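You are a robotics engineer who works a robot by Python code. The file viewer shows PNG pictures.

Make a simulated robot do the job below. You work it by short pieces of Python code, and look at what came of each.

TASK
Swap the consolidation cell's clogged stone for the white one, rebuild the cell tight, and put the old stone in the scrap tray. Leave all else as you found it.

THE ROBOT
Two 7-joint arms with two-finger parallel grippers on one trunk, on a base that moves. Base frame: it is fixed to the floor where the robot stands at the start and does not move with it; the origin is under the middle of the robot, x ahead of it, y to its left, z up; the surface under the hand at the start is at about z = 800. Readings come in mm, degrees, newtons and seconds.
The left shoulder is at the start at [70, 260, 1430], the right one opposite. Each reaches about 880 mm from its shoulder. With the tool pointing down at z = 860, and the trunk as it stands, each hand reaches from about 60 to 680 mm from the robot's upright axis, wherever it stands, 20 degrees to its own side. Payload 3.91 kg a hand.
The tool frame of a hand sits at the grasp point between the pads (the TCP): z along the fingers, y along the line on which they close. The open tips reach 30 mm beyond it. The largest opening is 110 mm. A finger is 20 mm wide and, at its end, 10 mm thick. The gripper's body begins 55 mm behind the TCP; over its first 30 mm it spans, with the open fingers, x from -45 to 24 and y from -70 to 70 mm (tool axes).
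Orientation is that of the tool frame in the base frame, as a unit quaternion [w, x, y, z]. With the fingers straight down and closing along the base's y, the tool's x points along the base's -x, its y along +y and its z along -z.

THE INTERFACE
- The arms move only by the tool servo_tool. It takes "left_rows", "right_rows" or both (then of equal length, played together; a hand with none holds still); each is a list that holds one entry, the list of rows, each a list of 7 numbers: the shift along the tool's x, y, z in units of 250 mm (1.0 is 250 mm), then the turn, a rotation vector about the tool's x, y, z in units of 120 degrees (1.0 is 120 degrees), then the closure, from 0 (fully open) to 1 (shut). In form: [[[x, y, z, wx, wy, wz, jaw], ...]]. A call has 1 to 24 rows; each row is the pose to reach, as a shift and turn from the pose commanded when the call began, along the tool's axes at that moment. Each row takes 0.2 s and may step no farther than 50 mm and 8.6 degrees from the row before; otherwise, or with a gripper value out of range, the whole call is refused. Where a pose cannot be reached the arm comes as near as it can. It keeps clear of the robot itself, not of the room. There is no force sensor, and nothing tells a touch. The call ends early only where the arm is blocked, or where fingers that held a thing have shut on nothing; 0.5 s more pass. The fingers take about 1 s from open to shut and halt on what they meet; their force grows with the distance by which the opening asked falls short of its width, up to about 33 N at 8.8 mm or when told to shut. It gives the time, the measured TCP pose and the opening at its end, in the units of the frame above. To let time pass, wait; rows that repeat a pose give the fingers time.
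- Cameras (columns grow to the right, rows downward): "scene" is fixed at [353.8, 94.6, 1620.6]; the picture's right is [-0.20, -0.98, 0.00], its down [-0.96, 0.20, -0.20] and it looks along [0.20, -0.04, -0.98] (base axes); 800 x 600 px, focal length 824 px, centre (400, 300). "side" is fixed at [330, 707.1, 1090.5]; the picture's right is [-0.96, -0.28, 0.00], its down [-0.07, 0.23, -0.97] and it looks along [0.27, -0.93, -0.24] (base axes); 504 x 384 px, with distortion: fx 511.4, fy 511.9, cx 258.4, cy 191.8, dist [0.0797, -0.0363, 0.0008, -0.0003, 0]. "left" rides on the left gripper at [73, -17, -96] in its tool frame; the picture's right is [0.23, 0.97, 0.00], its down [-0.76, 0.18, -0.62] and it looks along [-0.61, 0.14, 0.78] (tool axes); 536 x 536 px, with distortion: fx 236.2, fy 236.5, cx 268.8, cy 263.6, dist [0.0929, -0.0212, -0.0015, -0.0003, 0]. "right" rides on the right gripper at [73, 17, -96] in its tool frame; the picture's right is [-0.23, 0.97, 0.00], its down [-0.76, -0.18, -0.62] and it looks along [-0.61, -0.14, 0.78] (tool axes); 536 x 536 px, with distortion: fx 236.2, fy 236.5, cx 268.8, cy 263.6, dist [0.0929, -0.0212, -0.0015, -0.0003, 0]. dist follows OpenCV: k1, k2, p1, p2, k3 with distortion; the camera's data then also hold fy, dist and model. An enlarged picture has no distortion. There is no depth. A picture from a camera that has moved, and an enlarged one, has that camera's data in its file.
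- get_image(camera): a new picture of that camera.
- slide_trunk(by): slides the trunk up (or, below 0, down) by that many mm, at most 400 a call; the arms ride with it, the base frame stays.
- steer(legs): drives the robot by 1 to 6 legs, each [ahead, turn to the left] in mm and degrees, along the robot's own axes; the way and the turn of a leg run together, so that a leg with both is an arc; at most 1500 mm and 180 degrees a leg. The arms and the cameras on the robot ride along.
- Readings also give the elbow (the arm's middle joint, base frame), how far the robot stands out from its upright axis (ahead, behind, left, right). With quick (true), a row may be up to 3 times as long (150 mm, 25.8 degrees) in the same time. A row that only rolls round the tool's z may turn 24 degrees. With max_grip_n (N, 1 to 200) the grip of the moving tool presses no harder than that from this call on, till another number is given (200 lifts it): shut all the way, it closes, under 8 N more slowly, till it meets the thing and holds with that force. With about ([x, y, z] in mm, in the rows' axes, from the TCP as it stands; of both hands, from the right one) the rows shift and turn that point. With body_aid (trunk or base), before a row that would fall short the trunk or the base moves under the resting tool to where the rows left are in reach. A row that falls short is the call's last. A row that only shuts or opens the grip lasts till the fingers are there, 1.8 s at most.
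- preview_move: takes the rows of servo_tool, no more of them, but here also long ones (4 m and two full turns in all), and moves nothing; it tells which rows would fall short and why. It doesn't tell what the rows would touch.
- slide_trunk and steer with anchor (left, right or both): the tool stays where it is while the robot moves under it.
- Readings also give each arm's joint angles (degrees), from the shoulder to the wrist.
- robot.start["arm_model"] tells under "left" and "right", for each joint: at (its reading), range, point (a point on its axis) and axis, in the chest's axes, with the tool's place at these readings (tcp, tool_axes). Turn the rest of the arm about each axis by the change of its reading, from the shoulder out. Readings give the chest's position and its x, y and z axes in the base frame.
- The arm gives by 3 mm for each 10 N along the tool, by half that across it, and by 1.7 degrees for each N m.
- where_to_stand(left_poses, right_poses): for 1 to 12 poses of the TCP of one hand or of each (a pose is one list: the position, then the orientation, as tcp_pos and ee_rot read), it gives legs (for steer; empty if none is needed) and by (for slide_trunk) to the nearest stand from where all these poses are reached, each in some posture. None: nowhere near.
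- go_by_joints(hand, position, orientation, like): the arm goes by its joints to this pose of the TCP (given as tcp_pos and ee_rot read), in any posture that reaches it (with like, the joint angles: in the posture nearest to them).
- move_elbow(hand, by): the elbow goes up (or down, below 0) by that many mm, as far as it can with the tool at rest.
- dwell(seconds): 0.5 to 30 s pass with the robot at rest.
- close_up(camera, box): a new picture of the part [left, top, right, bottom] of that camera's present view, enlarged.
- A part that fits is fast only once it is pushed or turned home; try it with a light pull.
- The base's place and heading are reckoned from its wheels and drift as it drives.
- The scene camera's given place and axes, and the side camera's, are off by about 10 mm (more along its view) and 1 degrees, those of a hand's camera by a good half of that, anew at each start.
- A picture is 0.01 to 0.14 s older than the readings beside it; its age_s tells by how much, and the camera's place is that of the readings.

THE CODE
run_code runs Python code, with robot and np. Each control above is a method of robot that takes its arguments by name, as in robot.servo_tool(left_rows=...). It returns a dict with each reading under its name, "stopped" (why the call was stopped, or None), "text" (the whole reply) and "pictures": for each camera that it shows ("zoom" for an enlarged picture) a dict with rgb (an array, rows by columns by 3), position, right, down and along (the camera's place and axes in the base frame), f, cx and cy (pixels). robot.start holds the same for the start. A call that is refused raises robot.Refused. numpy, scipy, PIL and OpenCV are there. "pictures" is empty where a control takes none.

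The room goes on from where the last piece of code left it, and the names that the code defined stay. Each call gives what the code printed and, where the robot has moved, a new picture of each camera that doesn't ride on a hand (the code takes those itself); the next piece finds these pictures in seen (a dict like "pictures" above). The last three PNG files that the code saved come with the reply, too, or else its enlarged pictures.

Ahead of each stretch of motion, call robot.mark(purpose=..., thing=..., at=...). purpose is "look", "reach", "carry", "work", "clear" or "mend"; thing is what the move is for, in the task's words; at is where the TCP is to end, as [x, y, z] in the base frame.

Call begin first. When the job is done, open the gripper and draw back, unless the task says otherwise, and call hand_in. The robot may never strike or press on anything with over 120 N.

Request:
begin()

```text
The code runs in /workdir/runs/start0.
time: 0.0
left_tcp_pos: [535.9, 232.5, 941.7]
left_ee_rot: [0.0, 0.0, 1.0, 0.0]
left_gripper_width: 110.3
left_joint angles: [20.3, -2.9, 2.2, 83.9, -13.9, -104.5, 12.4]
left_elbow: [231.3, 245.1, 1086.3]
right_tcp_pos: [508.4, -140.8, 969.1]
right_ee_rot: [0.0, 0.0, 1.0, 0.0]
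right_gripper_width: 109.8
right_joint angles: [18.3, -5.5, -13.1, 91.0, -2.9, -110.2, 16.9]
right_elbow: [216.0, -217.1, 1079.4]
trunk travel left (down, up): [-940.0, 0.0]
robot x, y, heading: [-0.2, -2.6, 0.2]
stands out: [582.0, 284.0, 323.0, 323.0]
chest position: [1.3, 0.2, 1429.7]
chest axes: [[1.0, 0.0, -0.0002], [0.0, 1.0, 0.0], [0.0002, 0.0, 1.0]]
at 0 s; pictures: scene, side
```

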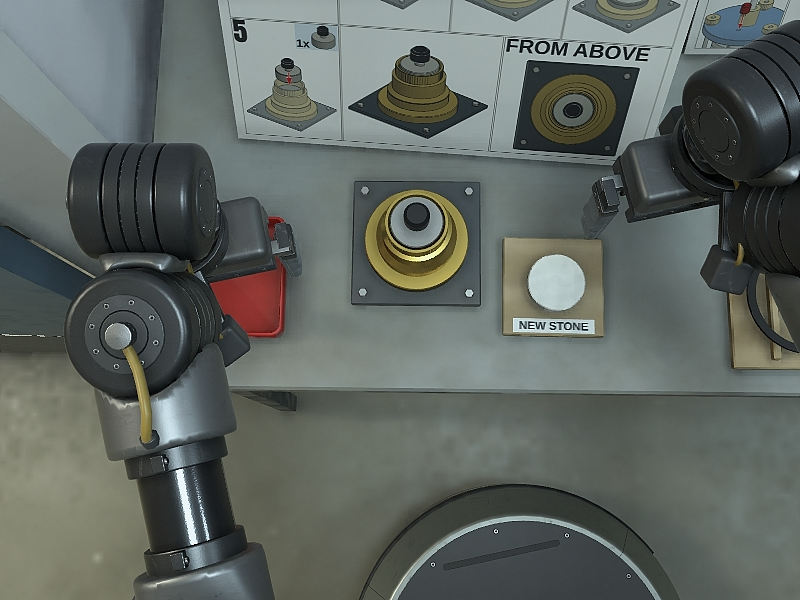

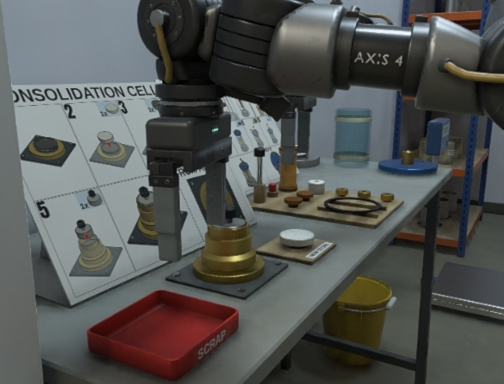

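```python
from PIL import Image
import cv2
def save(p,name):
    Image.fromarray(np.asarray(p['rgb']).astype(np.uint8)).save(name)
r=robot.close_up(camera='scene',box=[330,160,510,320]); print(r['text']); save(r['pictures']['zoom'],'a.png')
r=robot.close_up(camera='side',box=[0,70,280,310]); save(r['pictures']['zoom'],'b.png')
r=robot.close_up(camera='scene',box=[210,0,700,170]); save(r['pictures']['zoom'],'c.png')
print(robot.start.keys()); print(robot.start['arm_model'])
```

```text
3.75 times; it has an f, cx and cy of its own
dict_keys(['stopped', 'text', 'time', 'left_tcp_pos', 'left_ee_rot', 'left_gripper_width', 'left_joint angles', 'left_elbow', 'right_tcp_pos', 'right_ee_rot', 'right_gripper_width', 'right_joint angles', 'right_elbow', 'trunk travel left (down, up)', 'robot x, y, heading', 'stands out', 'chest position', 'chest axes', 'pictures', 'arm_model'])
{'left': {'at': [20.29, -2.85, 2.21, 83.88, -13.89, -104.49, 12.37], 'range': [[-66.0, 170.0], [-23.0, 147.0], [-147.0, 147.0], [2.0, 144.0], [-84.0, 84.0], [-115.0, 115.0], [-172.0, 172.0]], 'point': [[69.8, 187.7, 0.1], [69.8, 260.1, 0.1], [109.1, 254.5, -106.2], [230.0, 242.5, -343.7], [462.5, 248.5, -317.3], [535.9, 232.4, -297.9], [535.9, 232.4, -352.9]], 'axis': [[0.0, -1.0, 0.0], [0.9379, 0.0, 0.3469], [-0.3465, 0.0498, 0.9367], [0.019, -0.998, 0.06], [-0.2446, 0.0536, 0.9681], [-0.2143, -0.9768, -0.0001], [-0.0002, 0.0, 1.0]], 'slides': [False, False, False, False, False, False, False], 'tcp': [535.9, 232.4, -487.9], 'tool_axes': [[-1.0, 0.0001, -0.0002], [0.0001, 1.0, 0.0], [0.0002, 0.0, -1.0]]}, 'right': {'at': [18.34, -5.53, -13.13, 91.05, -2.92, -110.18, 16.94], 'range': [[-66.0, 170.0], [-23.0, 147.0], [-147.0, 147.0], [2.0, 144.0], [-84.0, 84.0], [-115.0, 115.0], [-172.0, 172.0]], 'point': [[69.8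, -187.8, 0.1], [69.8, -260.2, 0.1], [105.4, -249.3, -107.2], [216.8, -216.7, -347.3], [438.6, -161.5, -296.4], [508.2, -140.3, -269.6], [508.2, -140.3, -324.6]], 'axis': [[0.0, -1.0, 0.0], [-0.9491, 0.0, -0.3149], [0.3134, 0.0964, -0.9447], [0.2452, -0.9693, -0.0176], [0.3301, 0.1005, -0.9386], [0.2914, -0.9566, 0.0], [0.0002, 0.0, -1.0]], 'slides': [False, False, False, False, False, False, False], 'tcp': [508.2, -140.3, -459.6], 'tool_axes': [[-1.0, 0.0, -0.0002], [0.0, 1.0, 0.0], [0.0002, 0.0, -1.0]]}}
at 0 s; pictures: a.png, b.png, c.png
```

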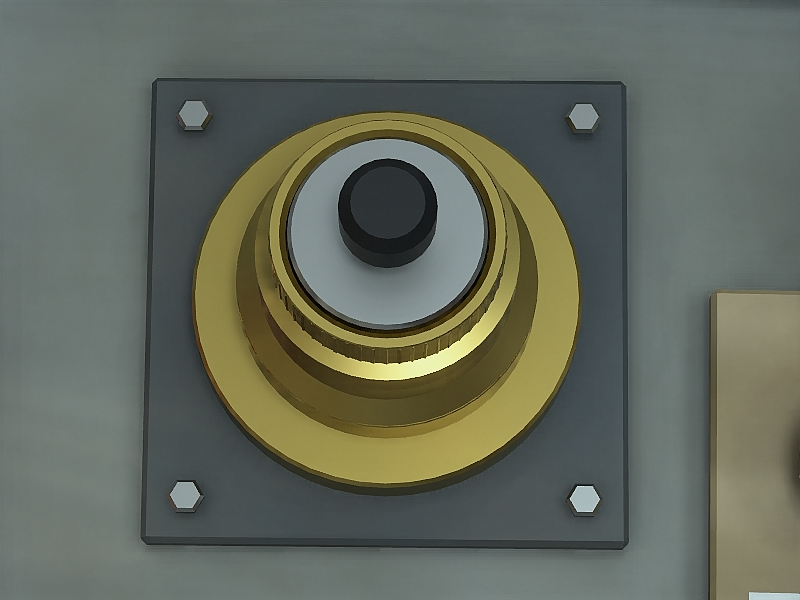

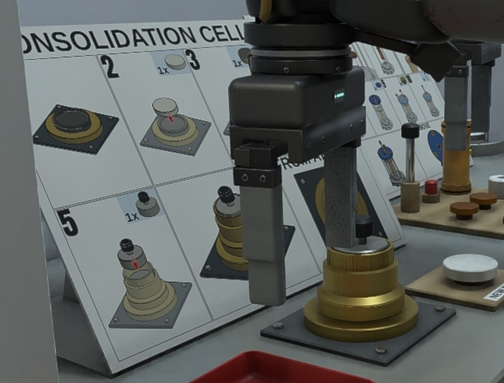

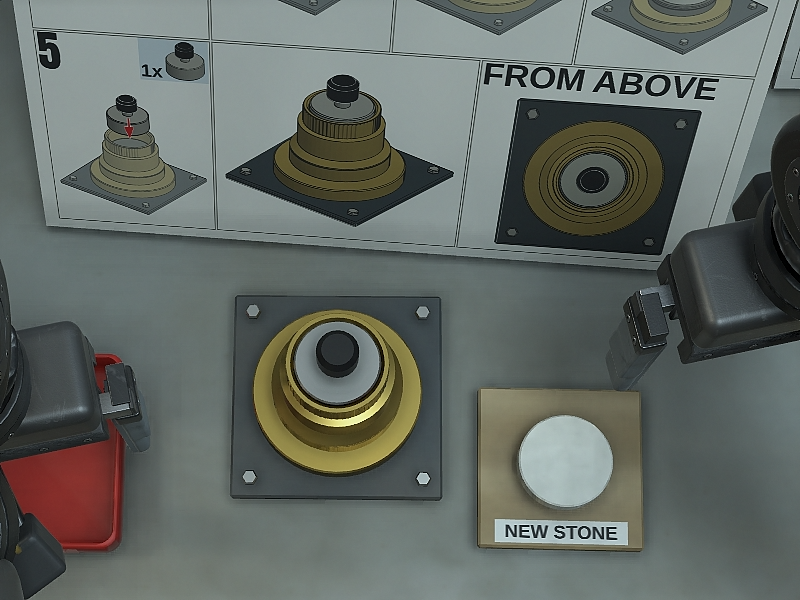

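```python
for c in ['left','right']:
    r=robot.get_image(camera=c); p=r['pictures'][c]; save(p,c+'.png'); print({k:v for k,v in p.items() if k!='rgb'})
for c in ['scene','side']:
    print({k:v for k,v in robot.start['pictures'][c].items() if k!='rgb'})
r=robot.close_up(camera='side',box=[160,180,340,310]); save(r['pictures']['zoom'],'b.png')
```

```text
{'position': array([ 461.4,  216. , 1038.6]), 'right': array([-2.265e-01,  9.740e-01, -3.000e-04]), 'down': array([0.762 , 0.1774, 0.6228]), 'along': array([ 0.6067,  0.1409, -0.7823]), 'f': 236.2, 'cx': 268.8, 'cy': 263.6, 'fy': 236.5, 'dist': array([ 0.0929, -0.0212, -0.0015, -0.0003,  0.    ]), 'model': 'radial', 'age_s': 0.051}
{'position': array([ 436.4, -124.6, 1064.8]), 'right': array([2.282e-01, 9.736e-01, 2.000e-04]), 'down': array([ 0.7617, -0.1787,  0.6229]), 'along': array([ 0.6065, -0.1419, -0.7823]), 'f': 236.2, 'cx': 268.8, 'cy': 263.6, 'fy': 236.5, 'dist': array([ 0.0929, -0.0212, -0.0015, -0.0003,  0.    ]), 'model': 'radial', 'age_s': 0.044}
{'position': array([ 353.8,   94.6, 1620.6]), 'right': array([-0.2014, -0.9795,  0.    ]), 'down': array([-0.9589,  0.1971, -0.2042]), 'along': array([ 0.2   , -0.0411, -0.9789]), 'f': 824.2, 'cx': 400.0, 'cy': 300.0, 'age_s': 0.036}
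{'position': array([ 330. ,  707.1, 1090.5]), 'right': array([-0.9602, -0.2795,  0.    ]), 'down': array([-0.0657,  0.2257, -0.972 ]), 'along': array([ 0.2716, -0.9332, -0.2351]), 'f': 511.4, 'cx': 258.4, 'cy': 191.8, 'fy': 511.9, 'dist': array([ 0.0797, -0.0363,  0.0008, -0.0003,  0.    ]), 'model': 'radial', 'age_s': 0.043}
at 0 s; pictures: left.png, right.png, b.png
```

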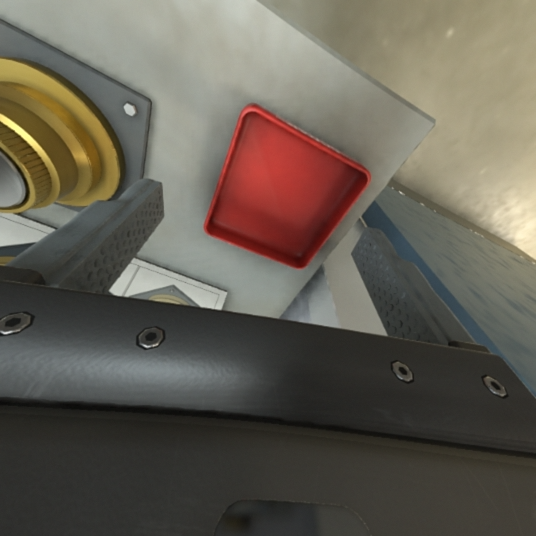

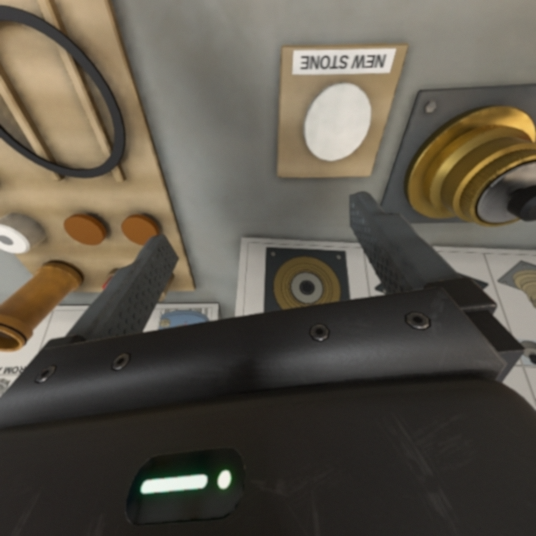

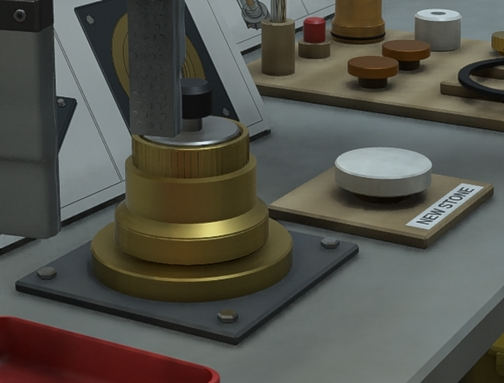

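```python
r=robot.close_up(camera='side',box=[10,95,160,185]); save(r['pictures']['zoom'],'a.png')
r=robot.close_up(camera='scene',box=[230,10,370,140]); save(r['pictures']['zoom'],'b.png')
r=robot.close_up(camera='scene',box=[340,20,500,145]); save(r['pictures']['zoom'],'c.png')
```

```text
at 0 s; pictures: a.png, b.png, c.png
```

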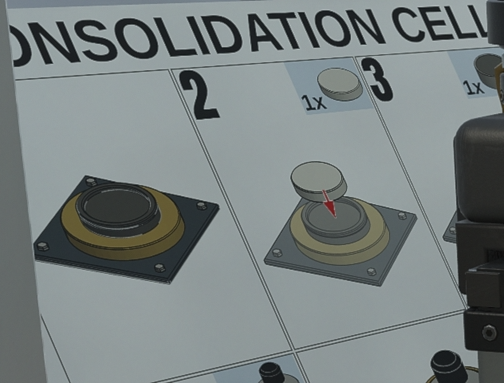

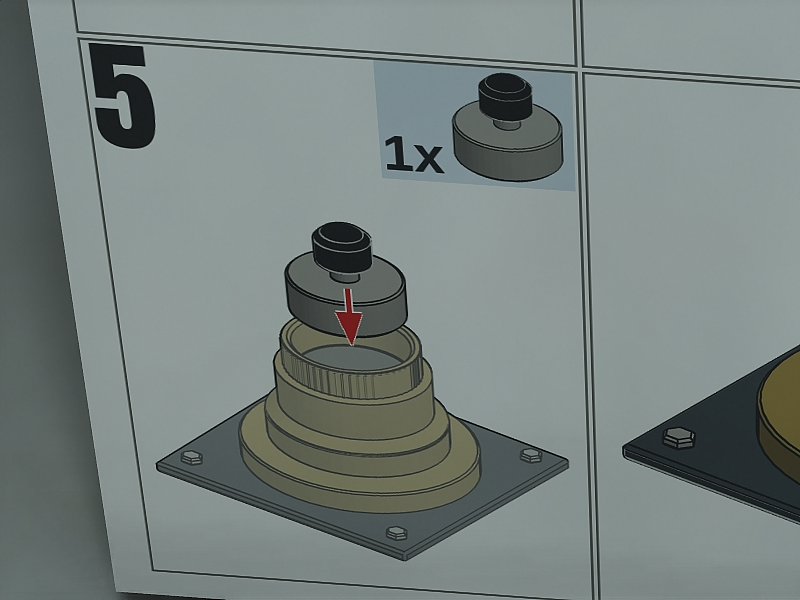

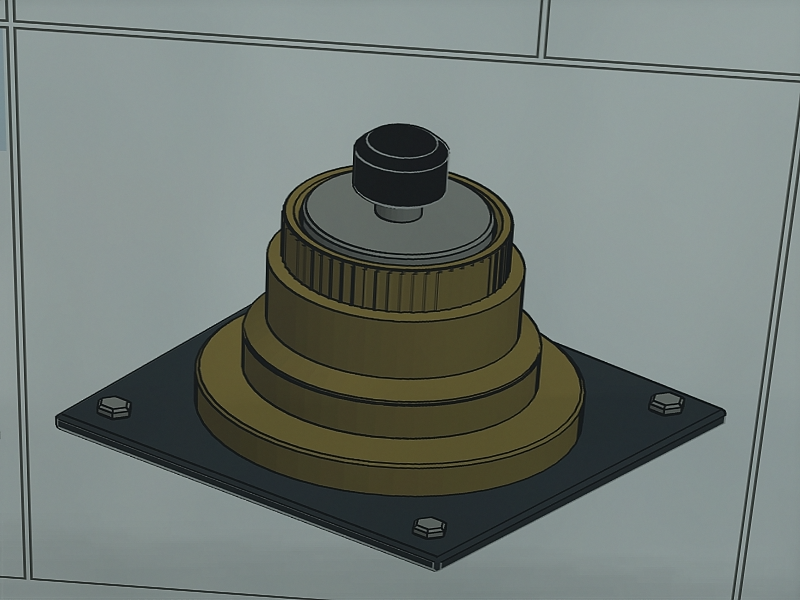

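```python
r=robot.close_up(camera='scene',box=[440,0,573,100]); save(r['pictures']['zoom'],'a.png')
r=robot.close_up(camera='scene',box=[560,0,693,100]); save(r['pictures']['zoom'],'b.png')
r=robot.close_up(camera='scene',box=[500,50,650,160]); save(r['pictures']['zoom'],'c.png')
```

```text
at 0 s; pictures: a.png, b.png, c.png
```

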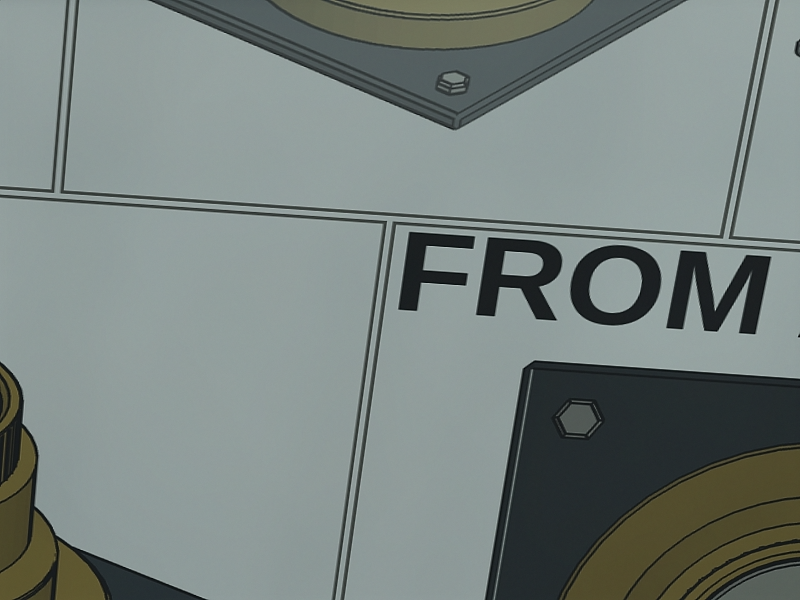

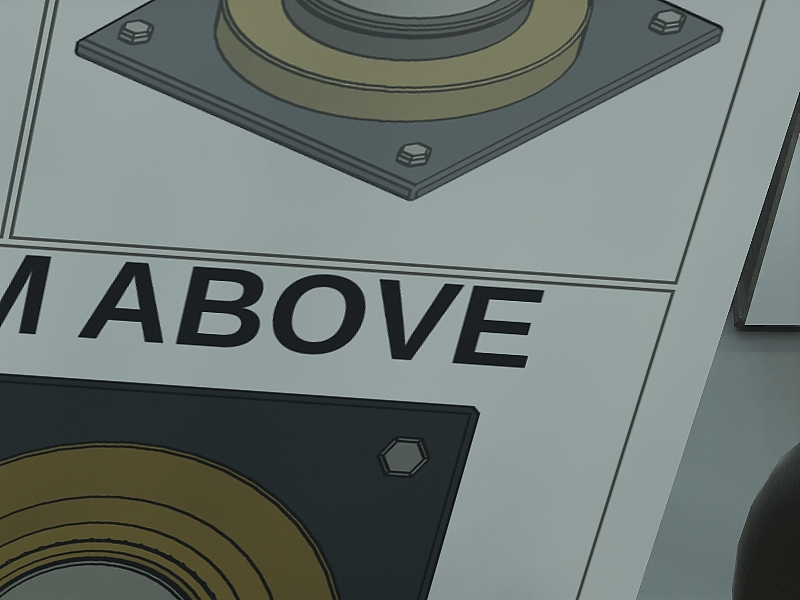

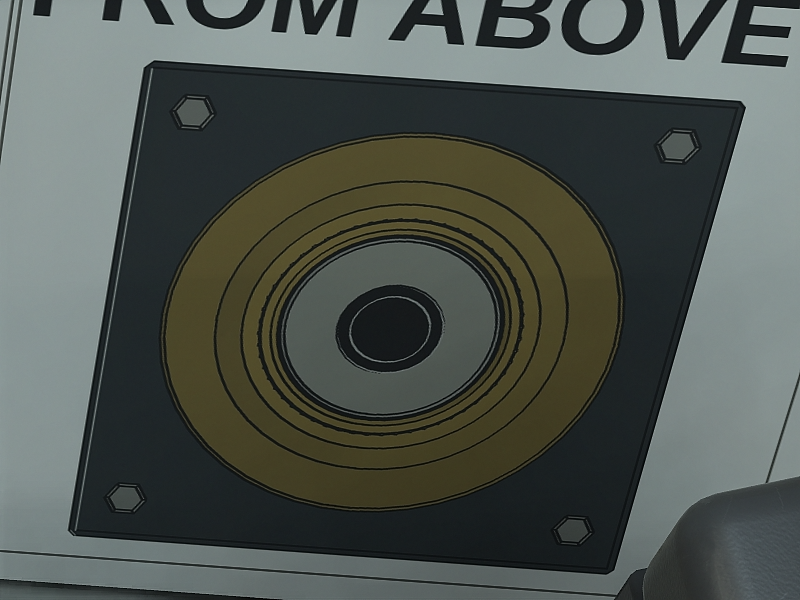

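```python
from scipy.spatial.transform import Rotation as Rot, Slerp
from scipy.optimize import least_squares
PICS={}
def zoom(cam,box,name):
    r=robot.close_up(camera=cam,box=box); p=r['pictures']['zoom']; p['cam']=cam; PICS[name]=p; save(p,name+'.png'); return p
def shot(cam,name):
    r=robot.get_image(camera=cam); p=r['pictures'][cam]; p['cam']=cam; PICS[name]=p; save(p,name+'.png'); return p
def meta(p): return {k:v for k,v in p.items() if k!='rgb'}
p=zoom('right',[266,20,536,290],'r0'); print(meta(p),p['rgb'].shape)
p=zoom('left',[0,10,220,230],'l0'); print(meta(p),p['rgb'].shape)
p=zoom('scene',[340,150,620,360],'s0'); print(meta(p),p['rgb'].shape)
r=robot.get_image(camera='left'); print(r.keys()); print(r['text'])
```

```text
{'position': array([ 436.4, -124.6, 1064.8]), 'right': array([2.282e-01, 9.736e-01, 2.000e-04]), 'down': array([ 0.7617, -0.1787,  0.6229]), 'along': array([ 0.6065, -0.1419, -0.7823]), 'f': 499.9, 'cx': 8.1, 'cy': 480.1, 'age_s': 0.044, 'cam': 'right'} (536, 536, 3)
{'position': array([ 461.4,  216. , 1038.6]), 'right': array([-2.265e-01,  9.740e-01, -3.000e-04]), 'down': array([0.762 , 0.1774, 0.6228]), 'along': array([ 0.6067,  0.1409, -0.7823]), 'f': 619.8, 'cx': 654.0, 'cy': 616.5, 'age_s': 0.051, 'cam': 'left'} (536, 536, 3)
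{'position': array([ 353.8,   94.6, 1620.6]), 'right': array([-0.2014, -0.9795,  0.    ]), 'down': array([-0.9589,  0.1971, -0.2042]), 'along': array([ 0.2   , -0.0411, -0.9789]), 'f': 2355.0, 'cx': 171.4, 'cy': 428.6, 'age_s': 0.036, 'cam': 'scene'} (600, 800, 3)
dict_keys(['stopped', 'text', 'taken', 'pictures'])
taken
at 0 s; pictures: r0.png, l0.png, s0.png
```

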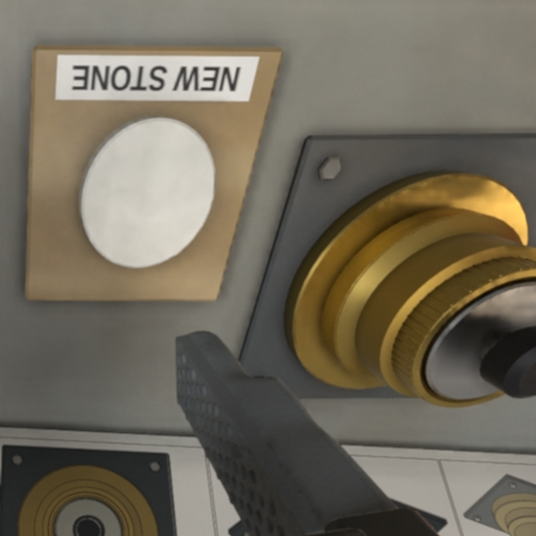

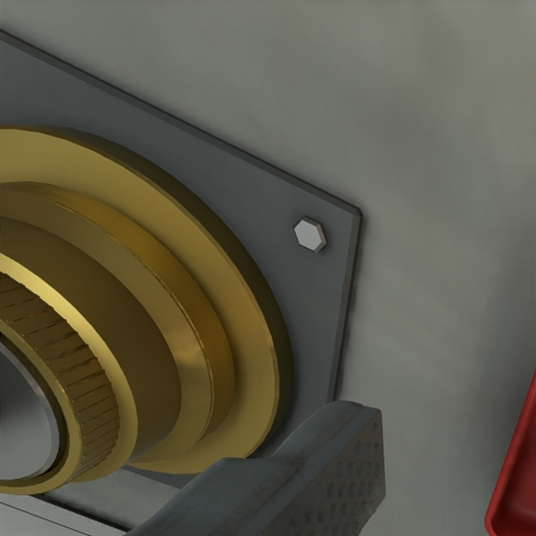

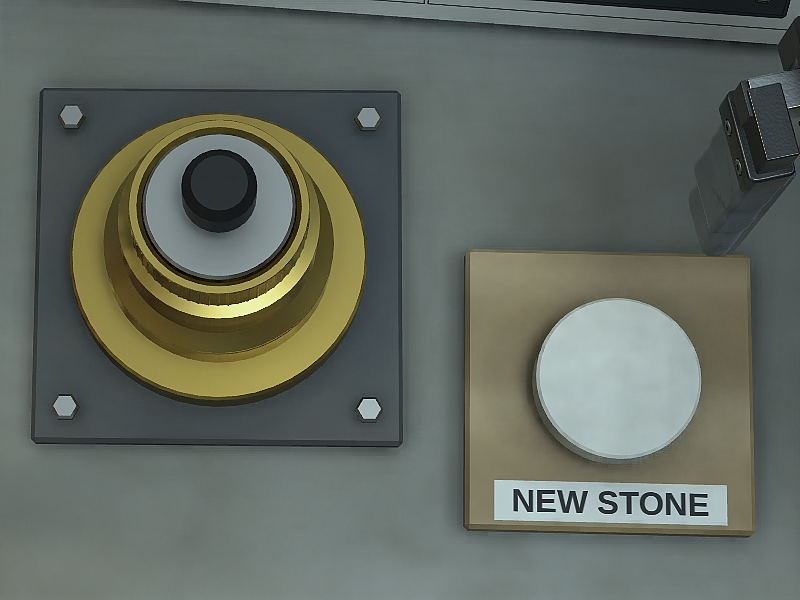

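```python
def ray(p,uv):
    u,v=uv; fy=p.get('fy',p['f'])
    if 'dist' in p:
        K=np.array([[p['f'],0,p['cx']],[0,fy,p['cy']],[0,0,1]])
        x,y=cv2.undistortPoints(np.array([[[u,v]]],float),K,np.array(p['dist'],float))[0,0]
    else: x=(u-p['cx'])/p['f']; y=(v-p['cy'])/fy
    d=x*np.array(p['right'])+y*np.array(p['down'])+np.array(p['along'])
    return np.array(p['position'],float),d/np.linalg.norm(d)
def onz(p,uv,z):
    o,d=ray(p,uv); return o+d*(z-o[2])/d[2]
def proj(p,X):
    X=np.atleast_2d(X)-np.array(p['position']); z=X@np.array(p['along']); x=X@np.array(p['right'])/z; y=X@np.array(p['down'])/z
    if 'dist' in p:
        k1,k2,p1,p2,k3=p['dist']; r2=x*x+y*y; s=1+k1*r2+k2*r2*r2+k3*r2**3
        x,y=x*s+2*p1*x*y+p2*(r2+2*x*x),y*s+p1*(r2+2*y*y)+2*p2*x*y
    return np.stack([p['f']*x+p['cx'],p.get('fy',p['f'])*y+p['cy']],1)
def tri(*obs):
    A=np.zeros((3,3));b=np.zeros(3);rs=[]
    for p,uv in obs:
        o,d=ray(p,uv);M=np.eye(3)-np.outer(d,d);A+=M;b+=M@o;rs.append((o,M))
    X=np.linalg.solve(A,b); return X.round(1),[round(float(np.linalg.norm(M@(X-o))),1) for o,M in rs]
d0=zoom('side',[160,180,340,310],'d0')
s0,r0,l0=PICS['s0'],PICS['r0'],PICS['l0']
print('bolt near right',tri((s0,(369,409)),(r0,(331,167)),(d0,(331,241))))
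print('bolt near left',tri((s0,(64.5,405.5)),(l0,(308,235)),(d0,(227,314))))
print('bolt far left',tri((s0,(71,115.5)),(d0,(47,271))))
print('stone',tri((s0,(618,378)),(r0,(148,192)),(d0,(383,162))))
print('label',tri((s0,(494,520)),(r0,(259,56))),tri((s0,(727,525)),(r0,(57,55))))
print('knob',tri((s0,(219,180)),(d0,(187,86))))
zoom('side',[185,195,275,285],'d1')
zoom('side',[255,215,345,280],'d2')
```

```text
bolt near right (array([504.3,  -0.9, 808.8]), [11.4, 10.1, 4.3])
bolt near left (array([528.2, 101.6, 798.9]), [10.8, 14.2, 4.3])
bolt far left (array([640.8,  71.9, 800.8]), [2.5, 2.5])
stone (array([493.3, -83.7, 827.5]), [12.7, 11.6, 3.7])
label (array([454.8, -38.5, 841.2]), [5.7, 5.7]) (array([ 436.8, -107.7,  868.9]), [3.4, 3.4])
knob (array([576.5,  32.1, 894.8]), [2.5, 2.5])
at 0 s; pictures: d0.png, d1.png, d2.png
```

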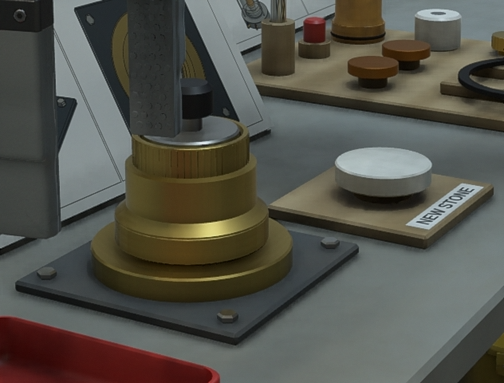

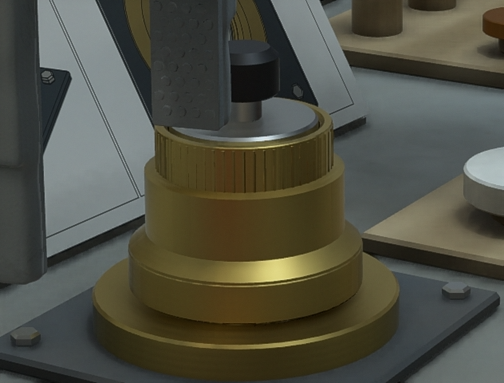

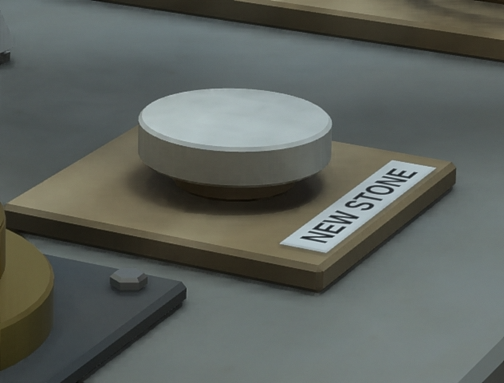

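```python
zoom('left',[110,160,200,250],'lf1'); zoom('left',[335,205,425,295],'lf2'); zoom('side',[140,170,260,270],'df')
```

```text
at 0 s; pictures: lf1.png, lf2.png, df.png
```

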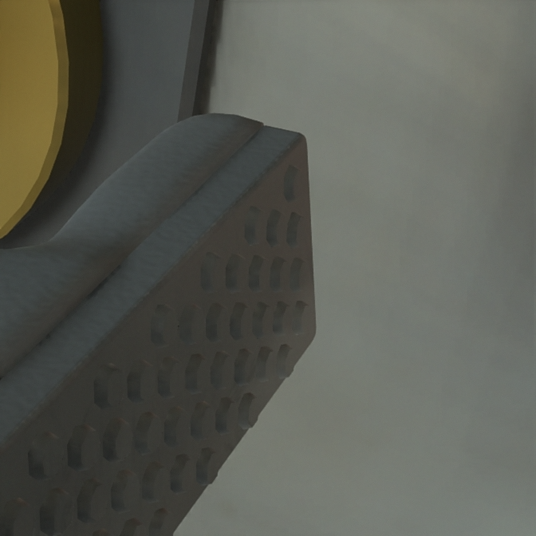

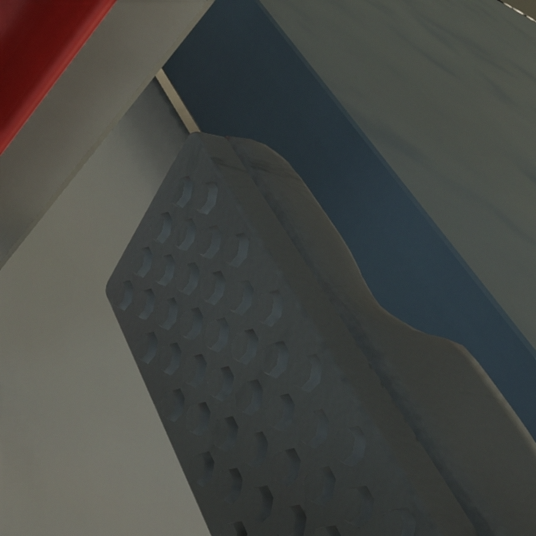

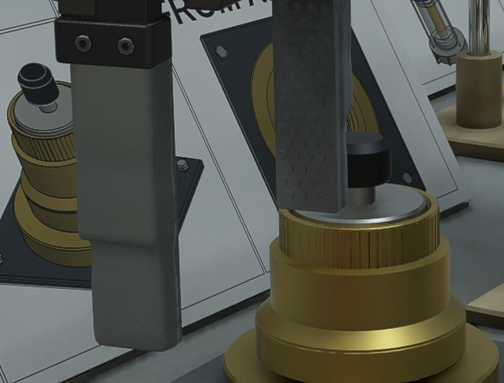

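```python
zoom('right',[115,215,205,305],'rf1'); zoom('right',[325,175,415,265],'rf2'); zoom('scene',[540,160,673,260],'sf')
```

```text
at 0 s; pictures: rf1.png, rf2.png, sf.png
```

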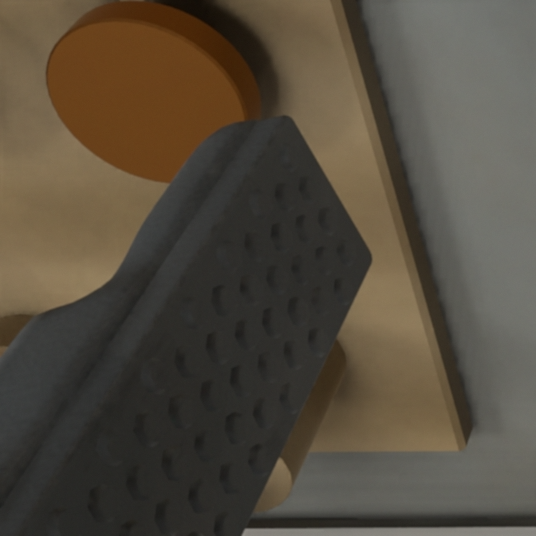

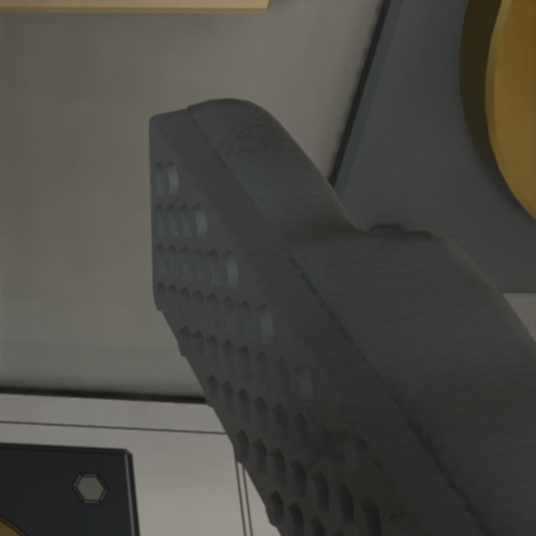

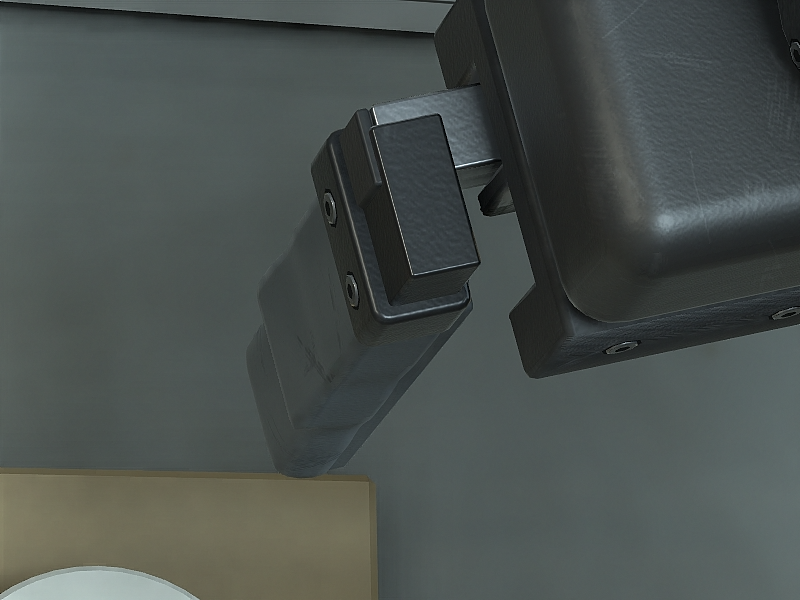

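```python
def Rq(q): return Rot.from_quat([q[1],q[2],q[3],q[0]]).as_matrix()
st=robot.start
def padc(h,st):
    R=Rq(st[h+'_ee_rot']);t=np.array(st[h+'_tcp_pos']);w=st[h+'_gripper_width']/2
    return np.array([t+R@np.array([x,y,30]) for y in(-w,w) for x in(10,-10)])
for n,h in [('lf1','left'),('lf2','left'),('df','left'),('rf1','right'),('rf2','right'),('sf','right')]:
    print(n,proj(PICS[n],padc(h,st)).round(0).tolist(), PICS[n]['f'])
zoom('scene',[240,200,373,300],'sf2'); zoom('side',[265,100,355,190],'df2'); zoom('side',[70,270,260,384],'dt')
```

```text
lf1 [[374.0, 217.0], [376.0, 402.0], [1475.0, 449.0], [1394.0, 598.0]] 1440.0
lf2 [[-943.0, -45.0], [-941.0, 137.0], [145.0, 183.0], [65.0, 331.0]] 1424.0
df [[342.0, 221.0], [280.0, 216.0], [189.0, 351.0], [116.0, 343.0]] 1963.6
rf1 [[369.0, 110.0], [451.0, 261.0], [1471.0, -126.0], [1468.0, 62.0]] 1422.8
rf2 [[-871.0, 347.0], [-789.0, 499.0], [239.0, 110.0], [236.0, 298.0]] 1433.8
sf [[944.0, 444.0], [906.0, 313.0], [199.0, 593.0], [165.0, 461.0]] 4945.5
at 0 s; pictures: sf2.png, df2.png, dt.png
```

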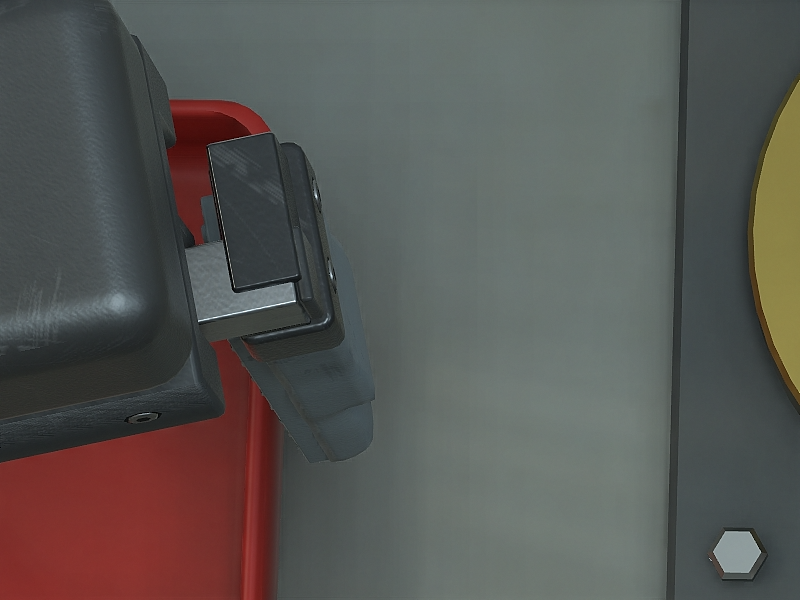

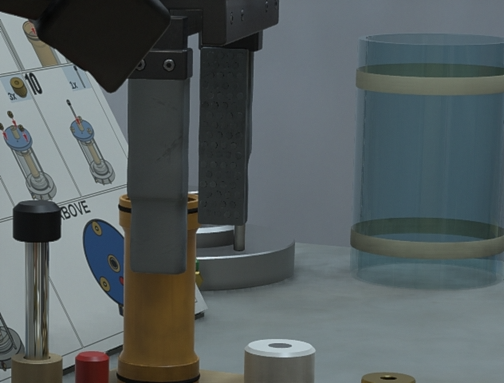

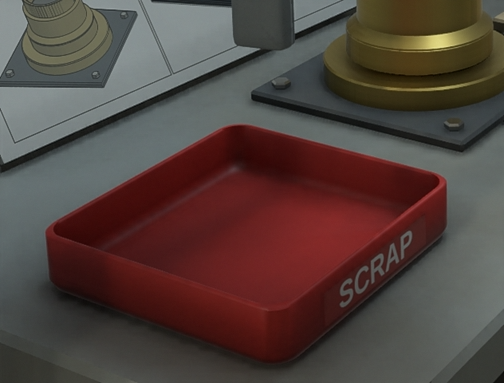

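```python
CAMS=['scene','side','left','right']
CAL={c:np.zeros(6) for c in CAMS}
def cor(p,cal=None):
    c=(cal or CAL)[p['cam']]
    R=np.stack([p['right'],p['down'],p['along']],1); U,_,Vt=np.linalg.svd(R); R=U@Vt
    q=dict(p); q['position']=np.array(p['position'])+R@c[:3]
    R2=R@Rot.from_rotvec(np.radians(c[3:])).as_matrix()
    q['right'],q['down'],q['along']=R2.T; return q
# pad obs: pic, hand, state, sx, sy, uv, sigma
PADS=[('lf1','left',st,1,-1,(305,134),4),('lf1','left',st,-1,-1,(317,336),4),('lf2','left',st,1,1,(194,130),4),('lf2','left',st,-1,1,(105,291),4),
('rf1','right',st,1,-1,(289,114),4),('rf1','right',st,-1,-1,(373,259),4),('rf2','right',st,1,1,(149,117),4),('rf2','right',st,-1,1,(153,303),8),
('df','left',st,1,-1,(342,212),3),('df','left',st,-1,-1,(277,207),3),('df','left',st,1,1,(182,344),4),
('df2','right',st,1,-1,(245,224),3),('df2','right',st,-1,-1,(199,223),3),('sf','right',st,1,1,(343,466),6),('sf2','left',st,1,-1,(309,462),6)]
OBS={'bNR':[('s0',(369,409)),('r0',(331,167)),('d1',(456,289)),('d2',(128,276))],
'bNL':[('s0',(64.5,405.5)),('l0',(308,235)),('d0',(227,314)),('sf2',(737,551))],
'bFL':[('s0',(71,115.5)),('d1',(25,333))],
'bFR':[('s0',(369,117.5))],
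'lTL':[('s0',(494,480)),('r0',(249,101)),('d2',(279,244))],
'lBL':[('s0',(494,520)),('r0',(259,56)),('d2',(326,252))],
'lBR':[('s0',(727,525)),('r0',(57,55)),('d2',(436,167))],
'lTR':[('s0',(727,485)),('r0',(56,100)),('d2',(393,161))]}
GROUPS=[['bNR','bNL','bFL','bFR'],['lTL','lBL','lBR','lTR']]
def bundle(verbose=True):
    names=list(OBS)
    X0=[onz(PICS[OBS[n][0][0]],OBS[n][0][1],806) for n in names]
    x0=np.concatenate([np.zeros(24),[10,30],np.ravel(X0)])
    def f(x,rep=False):
        cal={c:x[6*i:6*i+6] for i,c in enumerate(CAMS)}; hw,tz=x[24:26]; P=dict(zip(names,x[26:].reshape(-1,3)))
        res=[];cc={}
        def cp(n):
            if n not in cc: cc[n]=cor(PICS[n],cal)
            return cc[n]
        for c in CAMS:
            s=1 if c in('scene','side') else .6
            res+=list(cal[c]/(s*np.array([10,10,15,1,1,1])))
        res+=[(hw-10)/.5,(tz-30)/.5]
        for n,h,s,sx,sy,uv,sg in PADS:
            X=np.array(s[h+'_tcp_pos'])+Rq(s[h+'_ee_rot'])@np.array([sx*hw,sy*s[h+'_gripper_width']/2,tz])
            e=proj(cp(n),X)[0]-uv; res+=list(e/sg)
            if rep: print(n,h,sx,sy,e.round(1))
        for k in names:
            for n,uv in OBS[k]:
                e=proj(cp(n),P[k])[0]-uv; 
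                sg=1.2 if PICS[n]['cam'] in('scene','side') else np.hypot(1.0,0.6*PICS[n]['f']/np.linalg.norm(P[k]-PICS[n]['position']))
                res+=list(e/sg)
                if rep: print(k,n,e.round(1))
        for g in GROUPS:
            z=np.array([P[k][2] for k in g]); res+=list((z-z.mean())/.1)
        return np.array(res)
    s=least_squares(f,x0); x=s.x
    if verbose: f(x,True)
    C=np.linalg.inv(s.jac.T@s.jac); sd=np.sqrt(np.diag(C))
    for i,c in enumerate(CAMS): CAL[c]=x[6*i:6*i+6]; print(c,CAL[c].round(2),sd[6*i:6*i+6].round(2))
    P=dict(zip(names,x[26:].reshape(-1,3)))
    print(x[24:26],s.cost)
    for i,k in enumerate(names): print(k,P[k].round(1),sd[26+3*i:29+3*i].round(1))
    return P
P=bundle()
print('centre',np.mean([P[k] for k in GROUPS[0]],0))
```

```text
lf1 left 1 -1 [ 1.7 -1.2]
lf1 left -1 -1 [-1.1  1.6]
lf2 left 1 1 [-0.5  0.1]
lf2 left -1 1 [-0.1 -0.1]
rf1 right 1 -1 [0.6 0.5]
rf1 right -1 -1 [1.9 1.9]
rf2 right 1 1 [-1.5 -1.5]
rf2 right -1 1 [-1.1 -5.2]
df left 1 -1 [-4.4  0.9]
df left -1 -1 [1.3 0.2]
df left 1 1 [ 2.7 -4.3]
df2 right 1 -1 [0.1 0.8]
df2 right -1 -1 [ 1.6 -0.5]
sf right 1 1 [3.8 0.9]
sf2 left 1 -1 [-4.3  0.8]
bNR s0 [-0.2  0.2]
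bNR r0 [0.7 1.9]
bNR d1 [ 0.2 -0.9]
bNR d2 [0.7 0.4]
bNL s0 [ 0.2 -0.2]
bNL l0 [-0.1 -0.1]
bNL d0 [-0.2  0.7]
bNL sf2 [-0.   0.1]
bFL s0 [0.2 0.2]
bFL d1 [-0.2  0.1]
bFR s0 [-0. -0.]
lTL s0 [-0.1 -0.3]
lTL r0 [ 0.1 -0.5]
lTL d2 [ 0.  -0.2]
lBL s0 [ 0.5 -0.4]
lBL r0 [0.4 0. ]
lBL d2 [0.1 0.9]
lBR s0 [ 0.2 -0.1]
lBR r0 [-0.1 -0.2]
lBR d2 [-0.1  0.5]
lTR s0 [-0.7  0.4]
lTR r0 [-1.2 -1. ]
lTR d2 [-0.6 -1.2]
scene [-4.98  8.13  4.12 -0.66 -1.19  0.34] [5.12 4.76 2.35 0.36 0.38 0.16]
side [ 4.25 -1.41 -8.67 -0.3  -0.27 -0.26] [2.54 2.18 3.72 0.17 0.2  0.21]
left [ 0.83  3.51 13.35 -0.08 -0.21  0.03] [1.15 0.95 0.62 0.38 0.41 0.18]
right [ 7.16  0.12 -0.23  0.11  0.4   0.08] [1.   0.9  0.72 0.31 0.33 0.18]
[ 9.70464205 29.97976078] 11.82681556358538
bNR [499.3  16.8 807.4] [0.6 0.8 1. ]
bNL [522.7 120.6 807.4] [0.7 0.7 1. ]
bFL [626.5  97.6 807.4] [1.  0.9 1. ]
bFR [603.4  -6.7 807.4] [0.9 0.9 1. ]
lTL [466.1 -20.3 806.7] [0.6 0.7 1. ]
lBL [452.4 -17.3 806.7] [0.6 0.7 1. ]
lBR [434.  -95.2 806.7] [0.7 0.8 1. ]
lTR [447.5 -98.4 806.7] [0.7 0.8 1. ]
centre [562.97990714  57.07272138 807.3708764 ]
at 0 s; pictures: none, as the robot has not moved
```

```python
def circ(c,r,z,n=120):
    a=np.linspace(0,2*np.pi,n); return np.stack([c[0]+r*np.cos(a),c[1]+r*np.sin(a),np.full(n,z)],1)
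def overlay(name,circles,out,scale=1,pts=()):
    p=cor(PICS[name]); im=np.ascontiguousarray(np.asarray(p['rgb']).astype(np.uint8))
    if scale!=1: im=cv2.resize(im,None,fx=scale,fy=scale,interpolation=cv2.INTER_CUBIC)
    cols=[(255,0,0),(0,255,0),(0,200,255),(255,0,255),(255,255,255)]
    for i,(c,r,z) in enumerate(circles):
        uv=proj(p,circ(c,r,z,72))*scale
        for u in uv:
            if np.all(np.abs(u)<5000): cv2.circle(im,(int(round(u[0]*16)),int(round(u[1]*16))),14,cols[i%5],-1,cv2.LINE_AA,4)
    for X in pts:
        u=proj(p,X)[0]*scale; cv2.drawMarker(im,(int(u[0]),int(u[1])),(255,0,0),cv2.MARKER_CROSS,10)
    Image.fromarray(im).save(out)
def fitcirc(obs,c0,r0,z0,fix=()):
    x0=np.array([c0[0],c0[1],r0,z0],float); free=[i for i in range(4) if i not in fix]
    cp={n:cor(PICS[n]) for n,_ in obs}
    def f(y):
        x=x0.copy();x[free]=y;res=[]
        for n,uvs in obs:
            uv=proj(cp[n],circ(x[:2],x[2],x[3],721))
            for u in uvs:
                d=uv[:-1]-u;i=np.argmin((d**2).sum(1));t=uv[i+1]-uv[i];t/=np.linalg.norm(t)
                res.append(d[i,0]*t[1]-d[i,1]*t[0])
        return res
    s=least_squares(f,x0[free],diff_step=1e-5); x=x0.copy();x[free]=s.x
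    return x.round(2),np.round(s.fun,1)
C=np.array([563,57.1])
print('knurl top',fitcirc([('s0',[(128,205),(310,205),(219,119),(219,293)]),('d1',[(154,124),(333,121),(244,149)])],C,29,875))
print('mid top',fitcirc([('s0',[(118,220),(320,220),(219,319)]),('d1',[(145,168),(344,166),(244,200)])],C,33,860))
print('base top',fitcirc([('s0',[(71,255),(367,255),(219,113),(219,397)]),('d1',[(93,290),(399,287),(246,349)])],C,52,815))
print('knob top',fitcirc([('s0',[(181,186),(257,186),(219,149)]),('d1',[(279,54),(245,65)])],C,12,895))
print('stone',fitcirc([('s0',[(535,378),(702,378),(618,298),(618,459)]),('d2',[(138,120),(332,121),(235,88),(235,151)]),('r0',[(81,205),(215,175),(160,117),(135,268)])],[493,-70],29,825))
overlay('d1',[(C,29,876),(C,29,860),(C,34,860),(C,40,832),(C,40,820),(C,52,815),(C,12,900),(C,12,886)],'a.png',2)
```

```text
knurl top (array([563.17,  56.69,  29.69, 874.59]), array([-0.1,  0.1, -0.8, -0.4,  0.8,  0.4, -0.1]))
mid top (array([562.81,  56.85,  33.59, 858.72]), array([-0.1,  0.3,  1. , -0. , -1.1, -0.3]))
base top (array([563.1 ,  56.76,  51.87, 815.28]), array([ 0.4,  0. , -0.4, -1.3,  0.1,  1. ,  0.3]))
knob top (array([563.03,  56.65,  11.94, 897.55]), array([ 0.2,  0.4, -0.3, -0.4, -0.2]))
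stone (array([489.04, -67.13,  28.21, 825.49]), array([ 0.7,  0.5, -0.6,  0.4,  0.8, -0.6,  1. ,  0. , -0.2, -1. ,  0.1,
       -0.9]))
at 0 s; pictures: a.png
```

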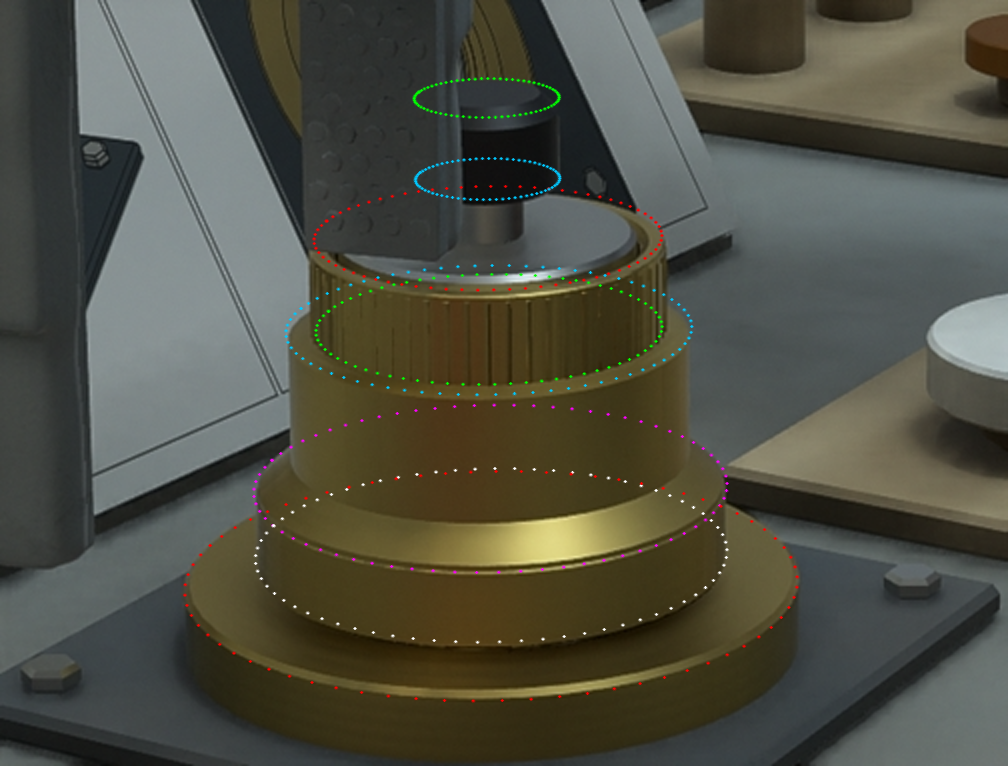

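```python
C=np.array([563.0,56.8])
S0=dict(st['pictures']['scene']);S0['cam']='scene';PICS['S0']=S0
for n,uv in dict(front=(415,345),frontL=(322,335),edge1=(300,388),edge2=(600,392),behindstone=(545,200),rightspot=(665,290),board1=(238,139),board2=(610,165),trayNR=(280,335),trayFR=(283,219)).items(): print(n,onz(cor(S0),uv,800).round(0))
L0=shot('left','L0')
for uv in [(250,102),(373,173),(303,270),(202,232)]: print('tray',onz(cor(L0),uv,822).round(0))
R0m=np.diag([-1.,1,-1])
def Ry(psi): return Rot.from_euler('z',psi,degrees=True).as_matrix()@R0m
CMD={h:np.array([*st[h+'_tcp_pos'],0.,110.]) for h in('left','right')}   # x,y,z,yaw,opening
LAST=st; LOG=[]
def plan(start,wps,v=42,vend=8,vstart=12,acc=14,blend=25,w=8.0):
    """rows (x,y,z,yaw,opening) along a blended path"""
    W=[np.array(start,float)]+[np.array(a,float) for a in wps]
    k=v/w
    def dist(a,b): return max(np.linalg.norm((b-a)[:3]),abs(b[3]-a[3])*k,1e-6)
    pts=[W[0]]
    for i in range(1,len(W)-1):
        a,b,c=W[i-1],W[i],W[i+1]; bl=blend[i-1] if hasattr(blend,'__len__') else blend
        p=b+(a-b)*min(bl/dist(a,b),.5 if i>1 else 1);q=b+(c-b)*min(bl/dist(b,c),.5 if i<len(W)-2 else 1)
        for t in np.linspace(0,1,12): pts.append((1-t)**2*p+2*t*(1-t)*b+t*t*q)
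    pts.append(W[-1]);pts=np.array(pts)
    s=np.r_[0,np.cumsum([dist(pts[i],pts[i+1]) for i in range(len(pts)-1)])];L=s[-1]
    g=np.linspace(0,L,600);vv=np.minimum(v,np.minimum(np.sqrt(vstart**2+2*acc*g),np.sqrt(vend**2+2*acc*.6*(L-g))))
    t=np.r_[0,np.cumsum(np.diff(g)/((vv[1:]+vv[:-1])/2))];n=max(1,int(np.ceil(t[-1])))
    ss=np.interp(np.linspace(0,t[-1],n+1)[1:],t,g)
    return np.stack([np.interp(ss,s,pts[:,j]) for j in range(5)],1)
def torows(h,path):
    c=CMD[h];R=Ry(c[3])
    return [[*map(float,R.T@(p[:3]-c[:3])/250),0.,0.,float(-(p[3]-c[3])/120),float(np.clip(1-p[4]/110,0,1))] for p in np.array(path,float)]
def play(left=None,right=None,**kw):
    global LAST
    P={h:np.array(p,float) for h,p in(('left',left),('right',right)) if p is not None}
    n=max(len(p) for p in P.values())
    for h in P: P[h]=np.vstack([P[h]]+[P[h][-1:]]*(n-len(P[h])))
    for i in range(0,n,24):
        r=robot.servo_tool(**{h+'_rows':[torows(h,P[h][i:i+24])] for h in P},**kw); LAST=r
        for h in P:
            CMD[h]=P[h][i:i+24][-1].copy()
            e=np.array(r[h+'_tcp_pos'])-CMD[h][:3]; er=np.degrees(Rot.from_matrix(Rq(r[h+'_ee_rot'])@Ry(CMD[h][3]).T).as_rotvec())
            LOG.append((h,CMD[h].copy(),e,er))
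            print(h,'t',r['time'],'cmd',CMD[h].round(1),'err',e.round(1),'rot',er.round(2),'w',r[h+'_gripper_width'],'q',r[h+'_joint angles'])
        if r['stopped']: print('STOPPED',r['stopped'],r['text']); raise RuntimeError('stopped')
    return r
def go(h,wps,kw={},**k): return play(**{h:plan(CMD[h],wps,**k)},**kw)
def grip(h,w,**kw):
    c=CMD[h].copy();c[4]=w; return play(**{h:[c]},**kw)
def prev(h,path): print(robot.preview_move(**{h+'_rows':[torows(h,path)]})['text'])
prev('left',[[563,57,950,0,50],[563,57,850,0,50],[480,170,850,0,50],[489,-67,900,0,50],[489,-67,845,0,50]])
prev('right',[[563,57,950,0,80],[563,57,891,-80,80],[563,57,891,-130,80],[563,57,891,-170,80]])
prev('right',[[563,57,950,0,80],[563,57,891,80,80],[563,57,891,160,80],[563,57,891,200,80]])
```

```text
front [460.  80. 800.]
frontL [490. 169. 800.]
edge1 [442. 200. 800.]
edge2 [378. -88. 800.]
behindstone [580. -82. 800.]
rightspot [ 463. -177.  800.]
board1 [713. 217. 800.]
board2 [ 603. -156.  800.]
trayNR [498. 211. 800.]
trayFR [617. 186. 800.]
tray [494. 210. 822.]
tray [519. 320. 822.]
tray [635. 296. 822.]
tray [610. 181. 822.]
left hand would fall short: row 4, 5 (row 4: the arm would meet the robot's body; short by 48.0 mm and 0.0 degrees; the last pose is in reach with the trunk moved by -400.0 mm; with body_aid the robot looks for a place from which the rows are in reach)
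right hand would fall short: row 1, 2, 3, 4 (row 1: the arm would meet the robot's body; short by 123.0 mm and 0.0 degrees; the last pose is in reach with the trunk moved by -100.0 mm; with body_aid the robot looks for a place from which the rows are in reach)
right hand would fall short: row 1, 2, 3, 4 (row 1: the arm would meet the robot's body; short by 123.0 mm and 0.0 degrees; the last pose is in reach with the trunk moved by -100.0 mm; with body_aid the robot looks for a place from which the rows are in reach)
at 0 s; pictures: scene, side, L0.png
```

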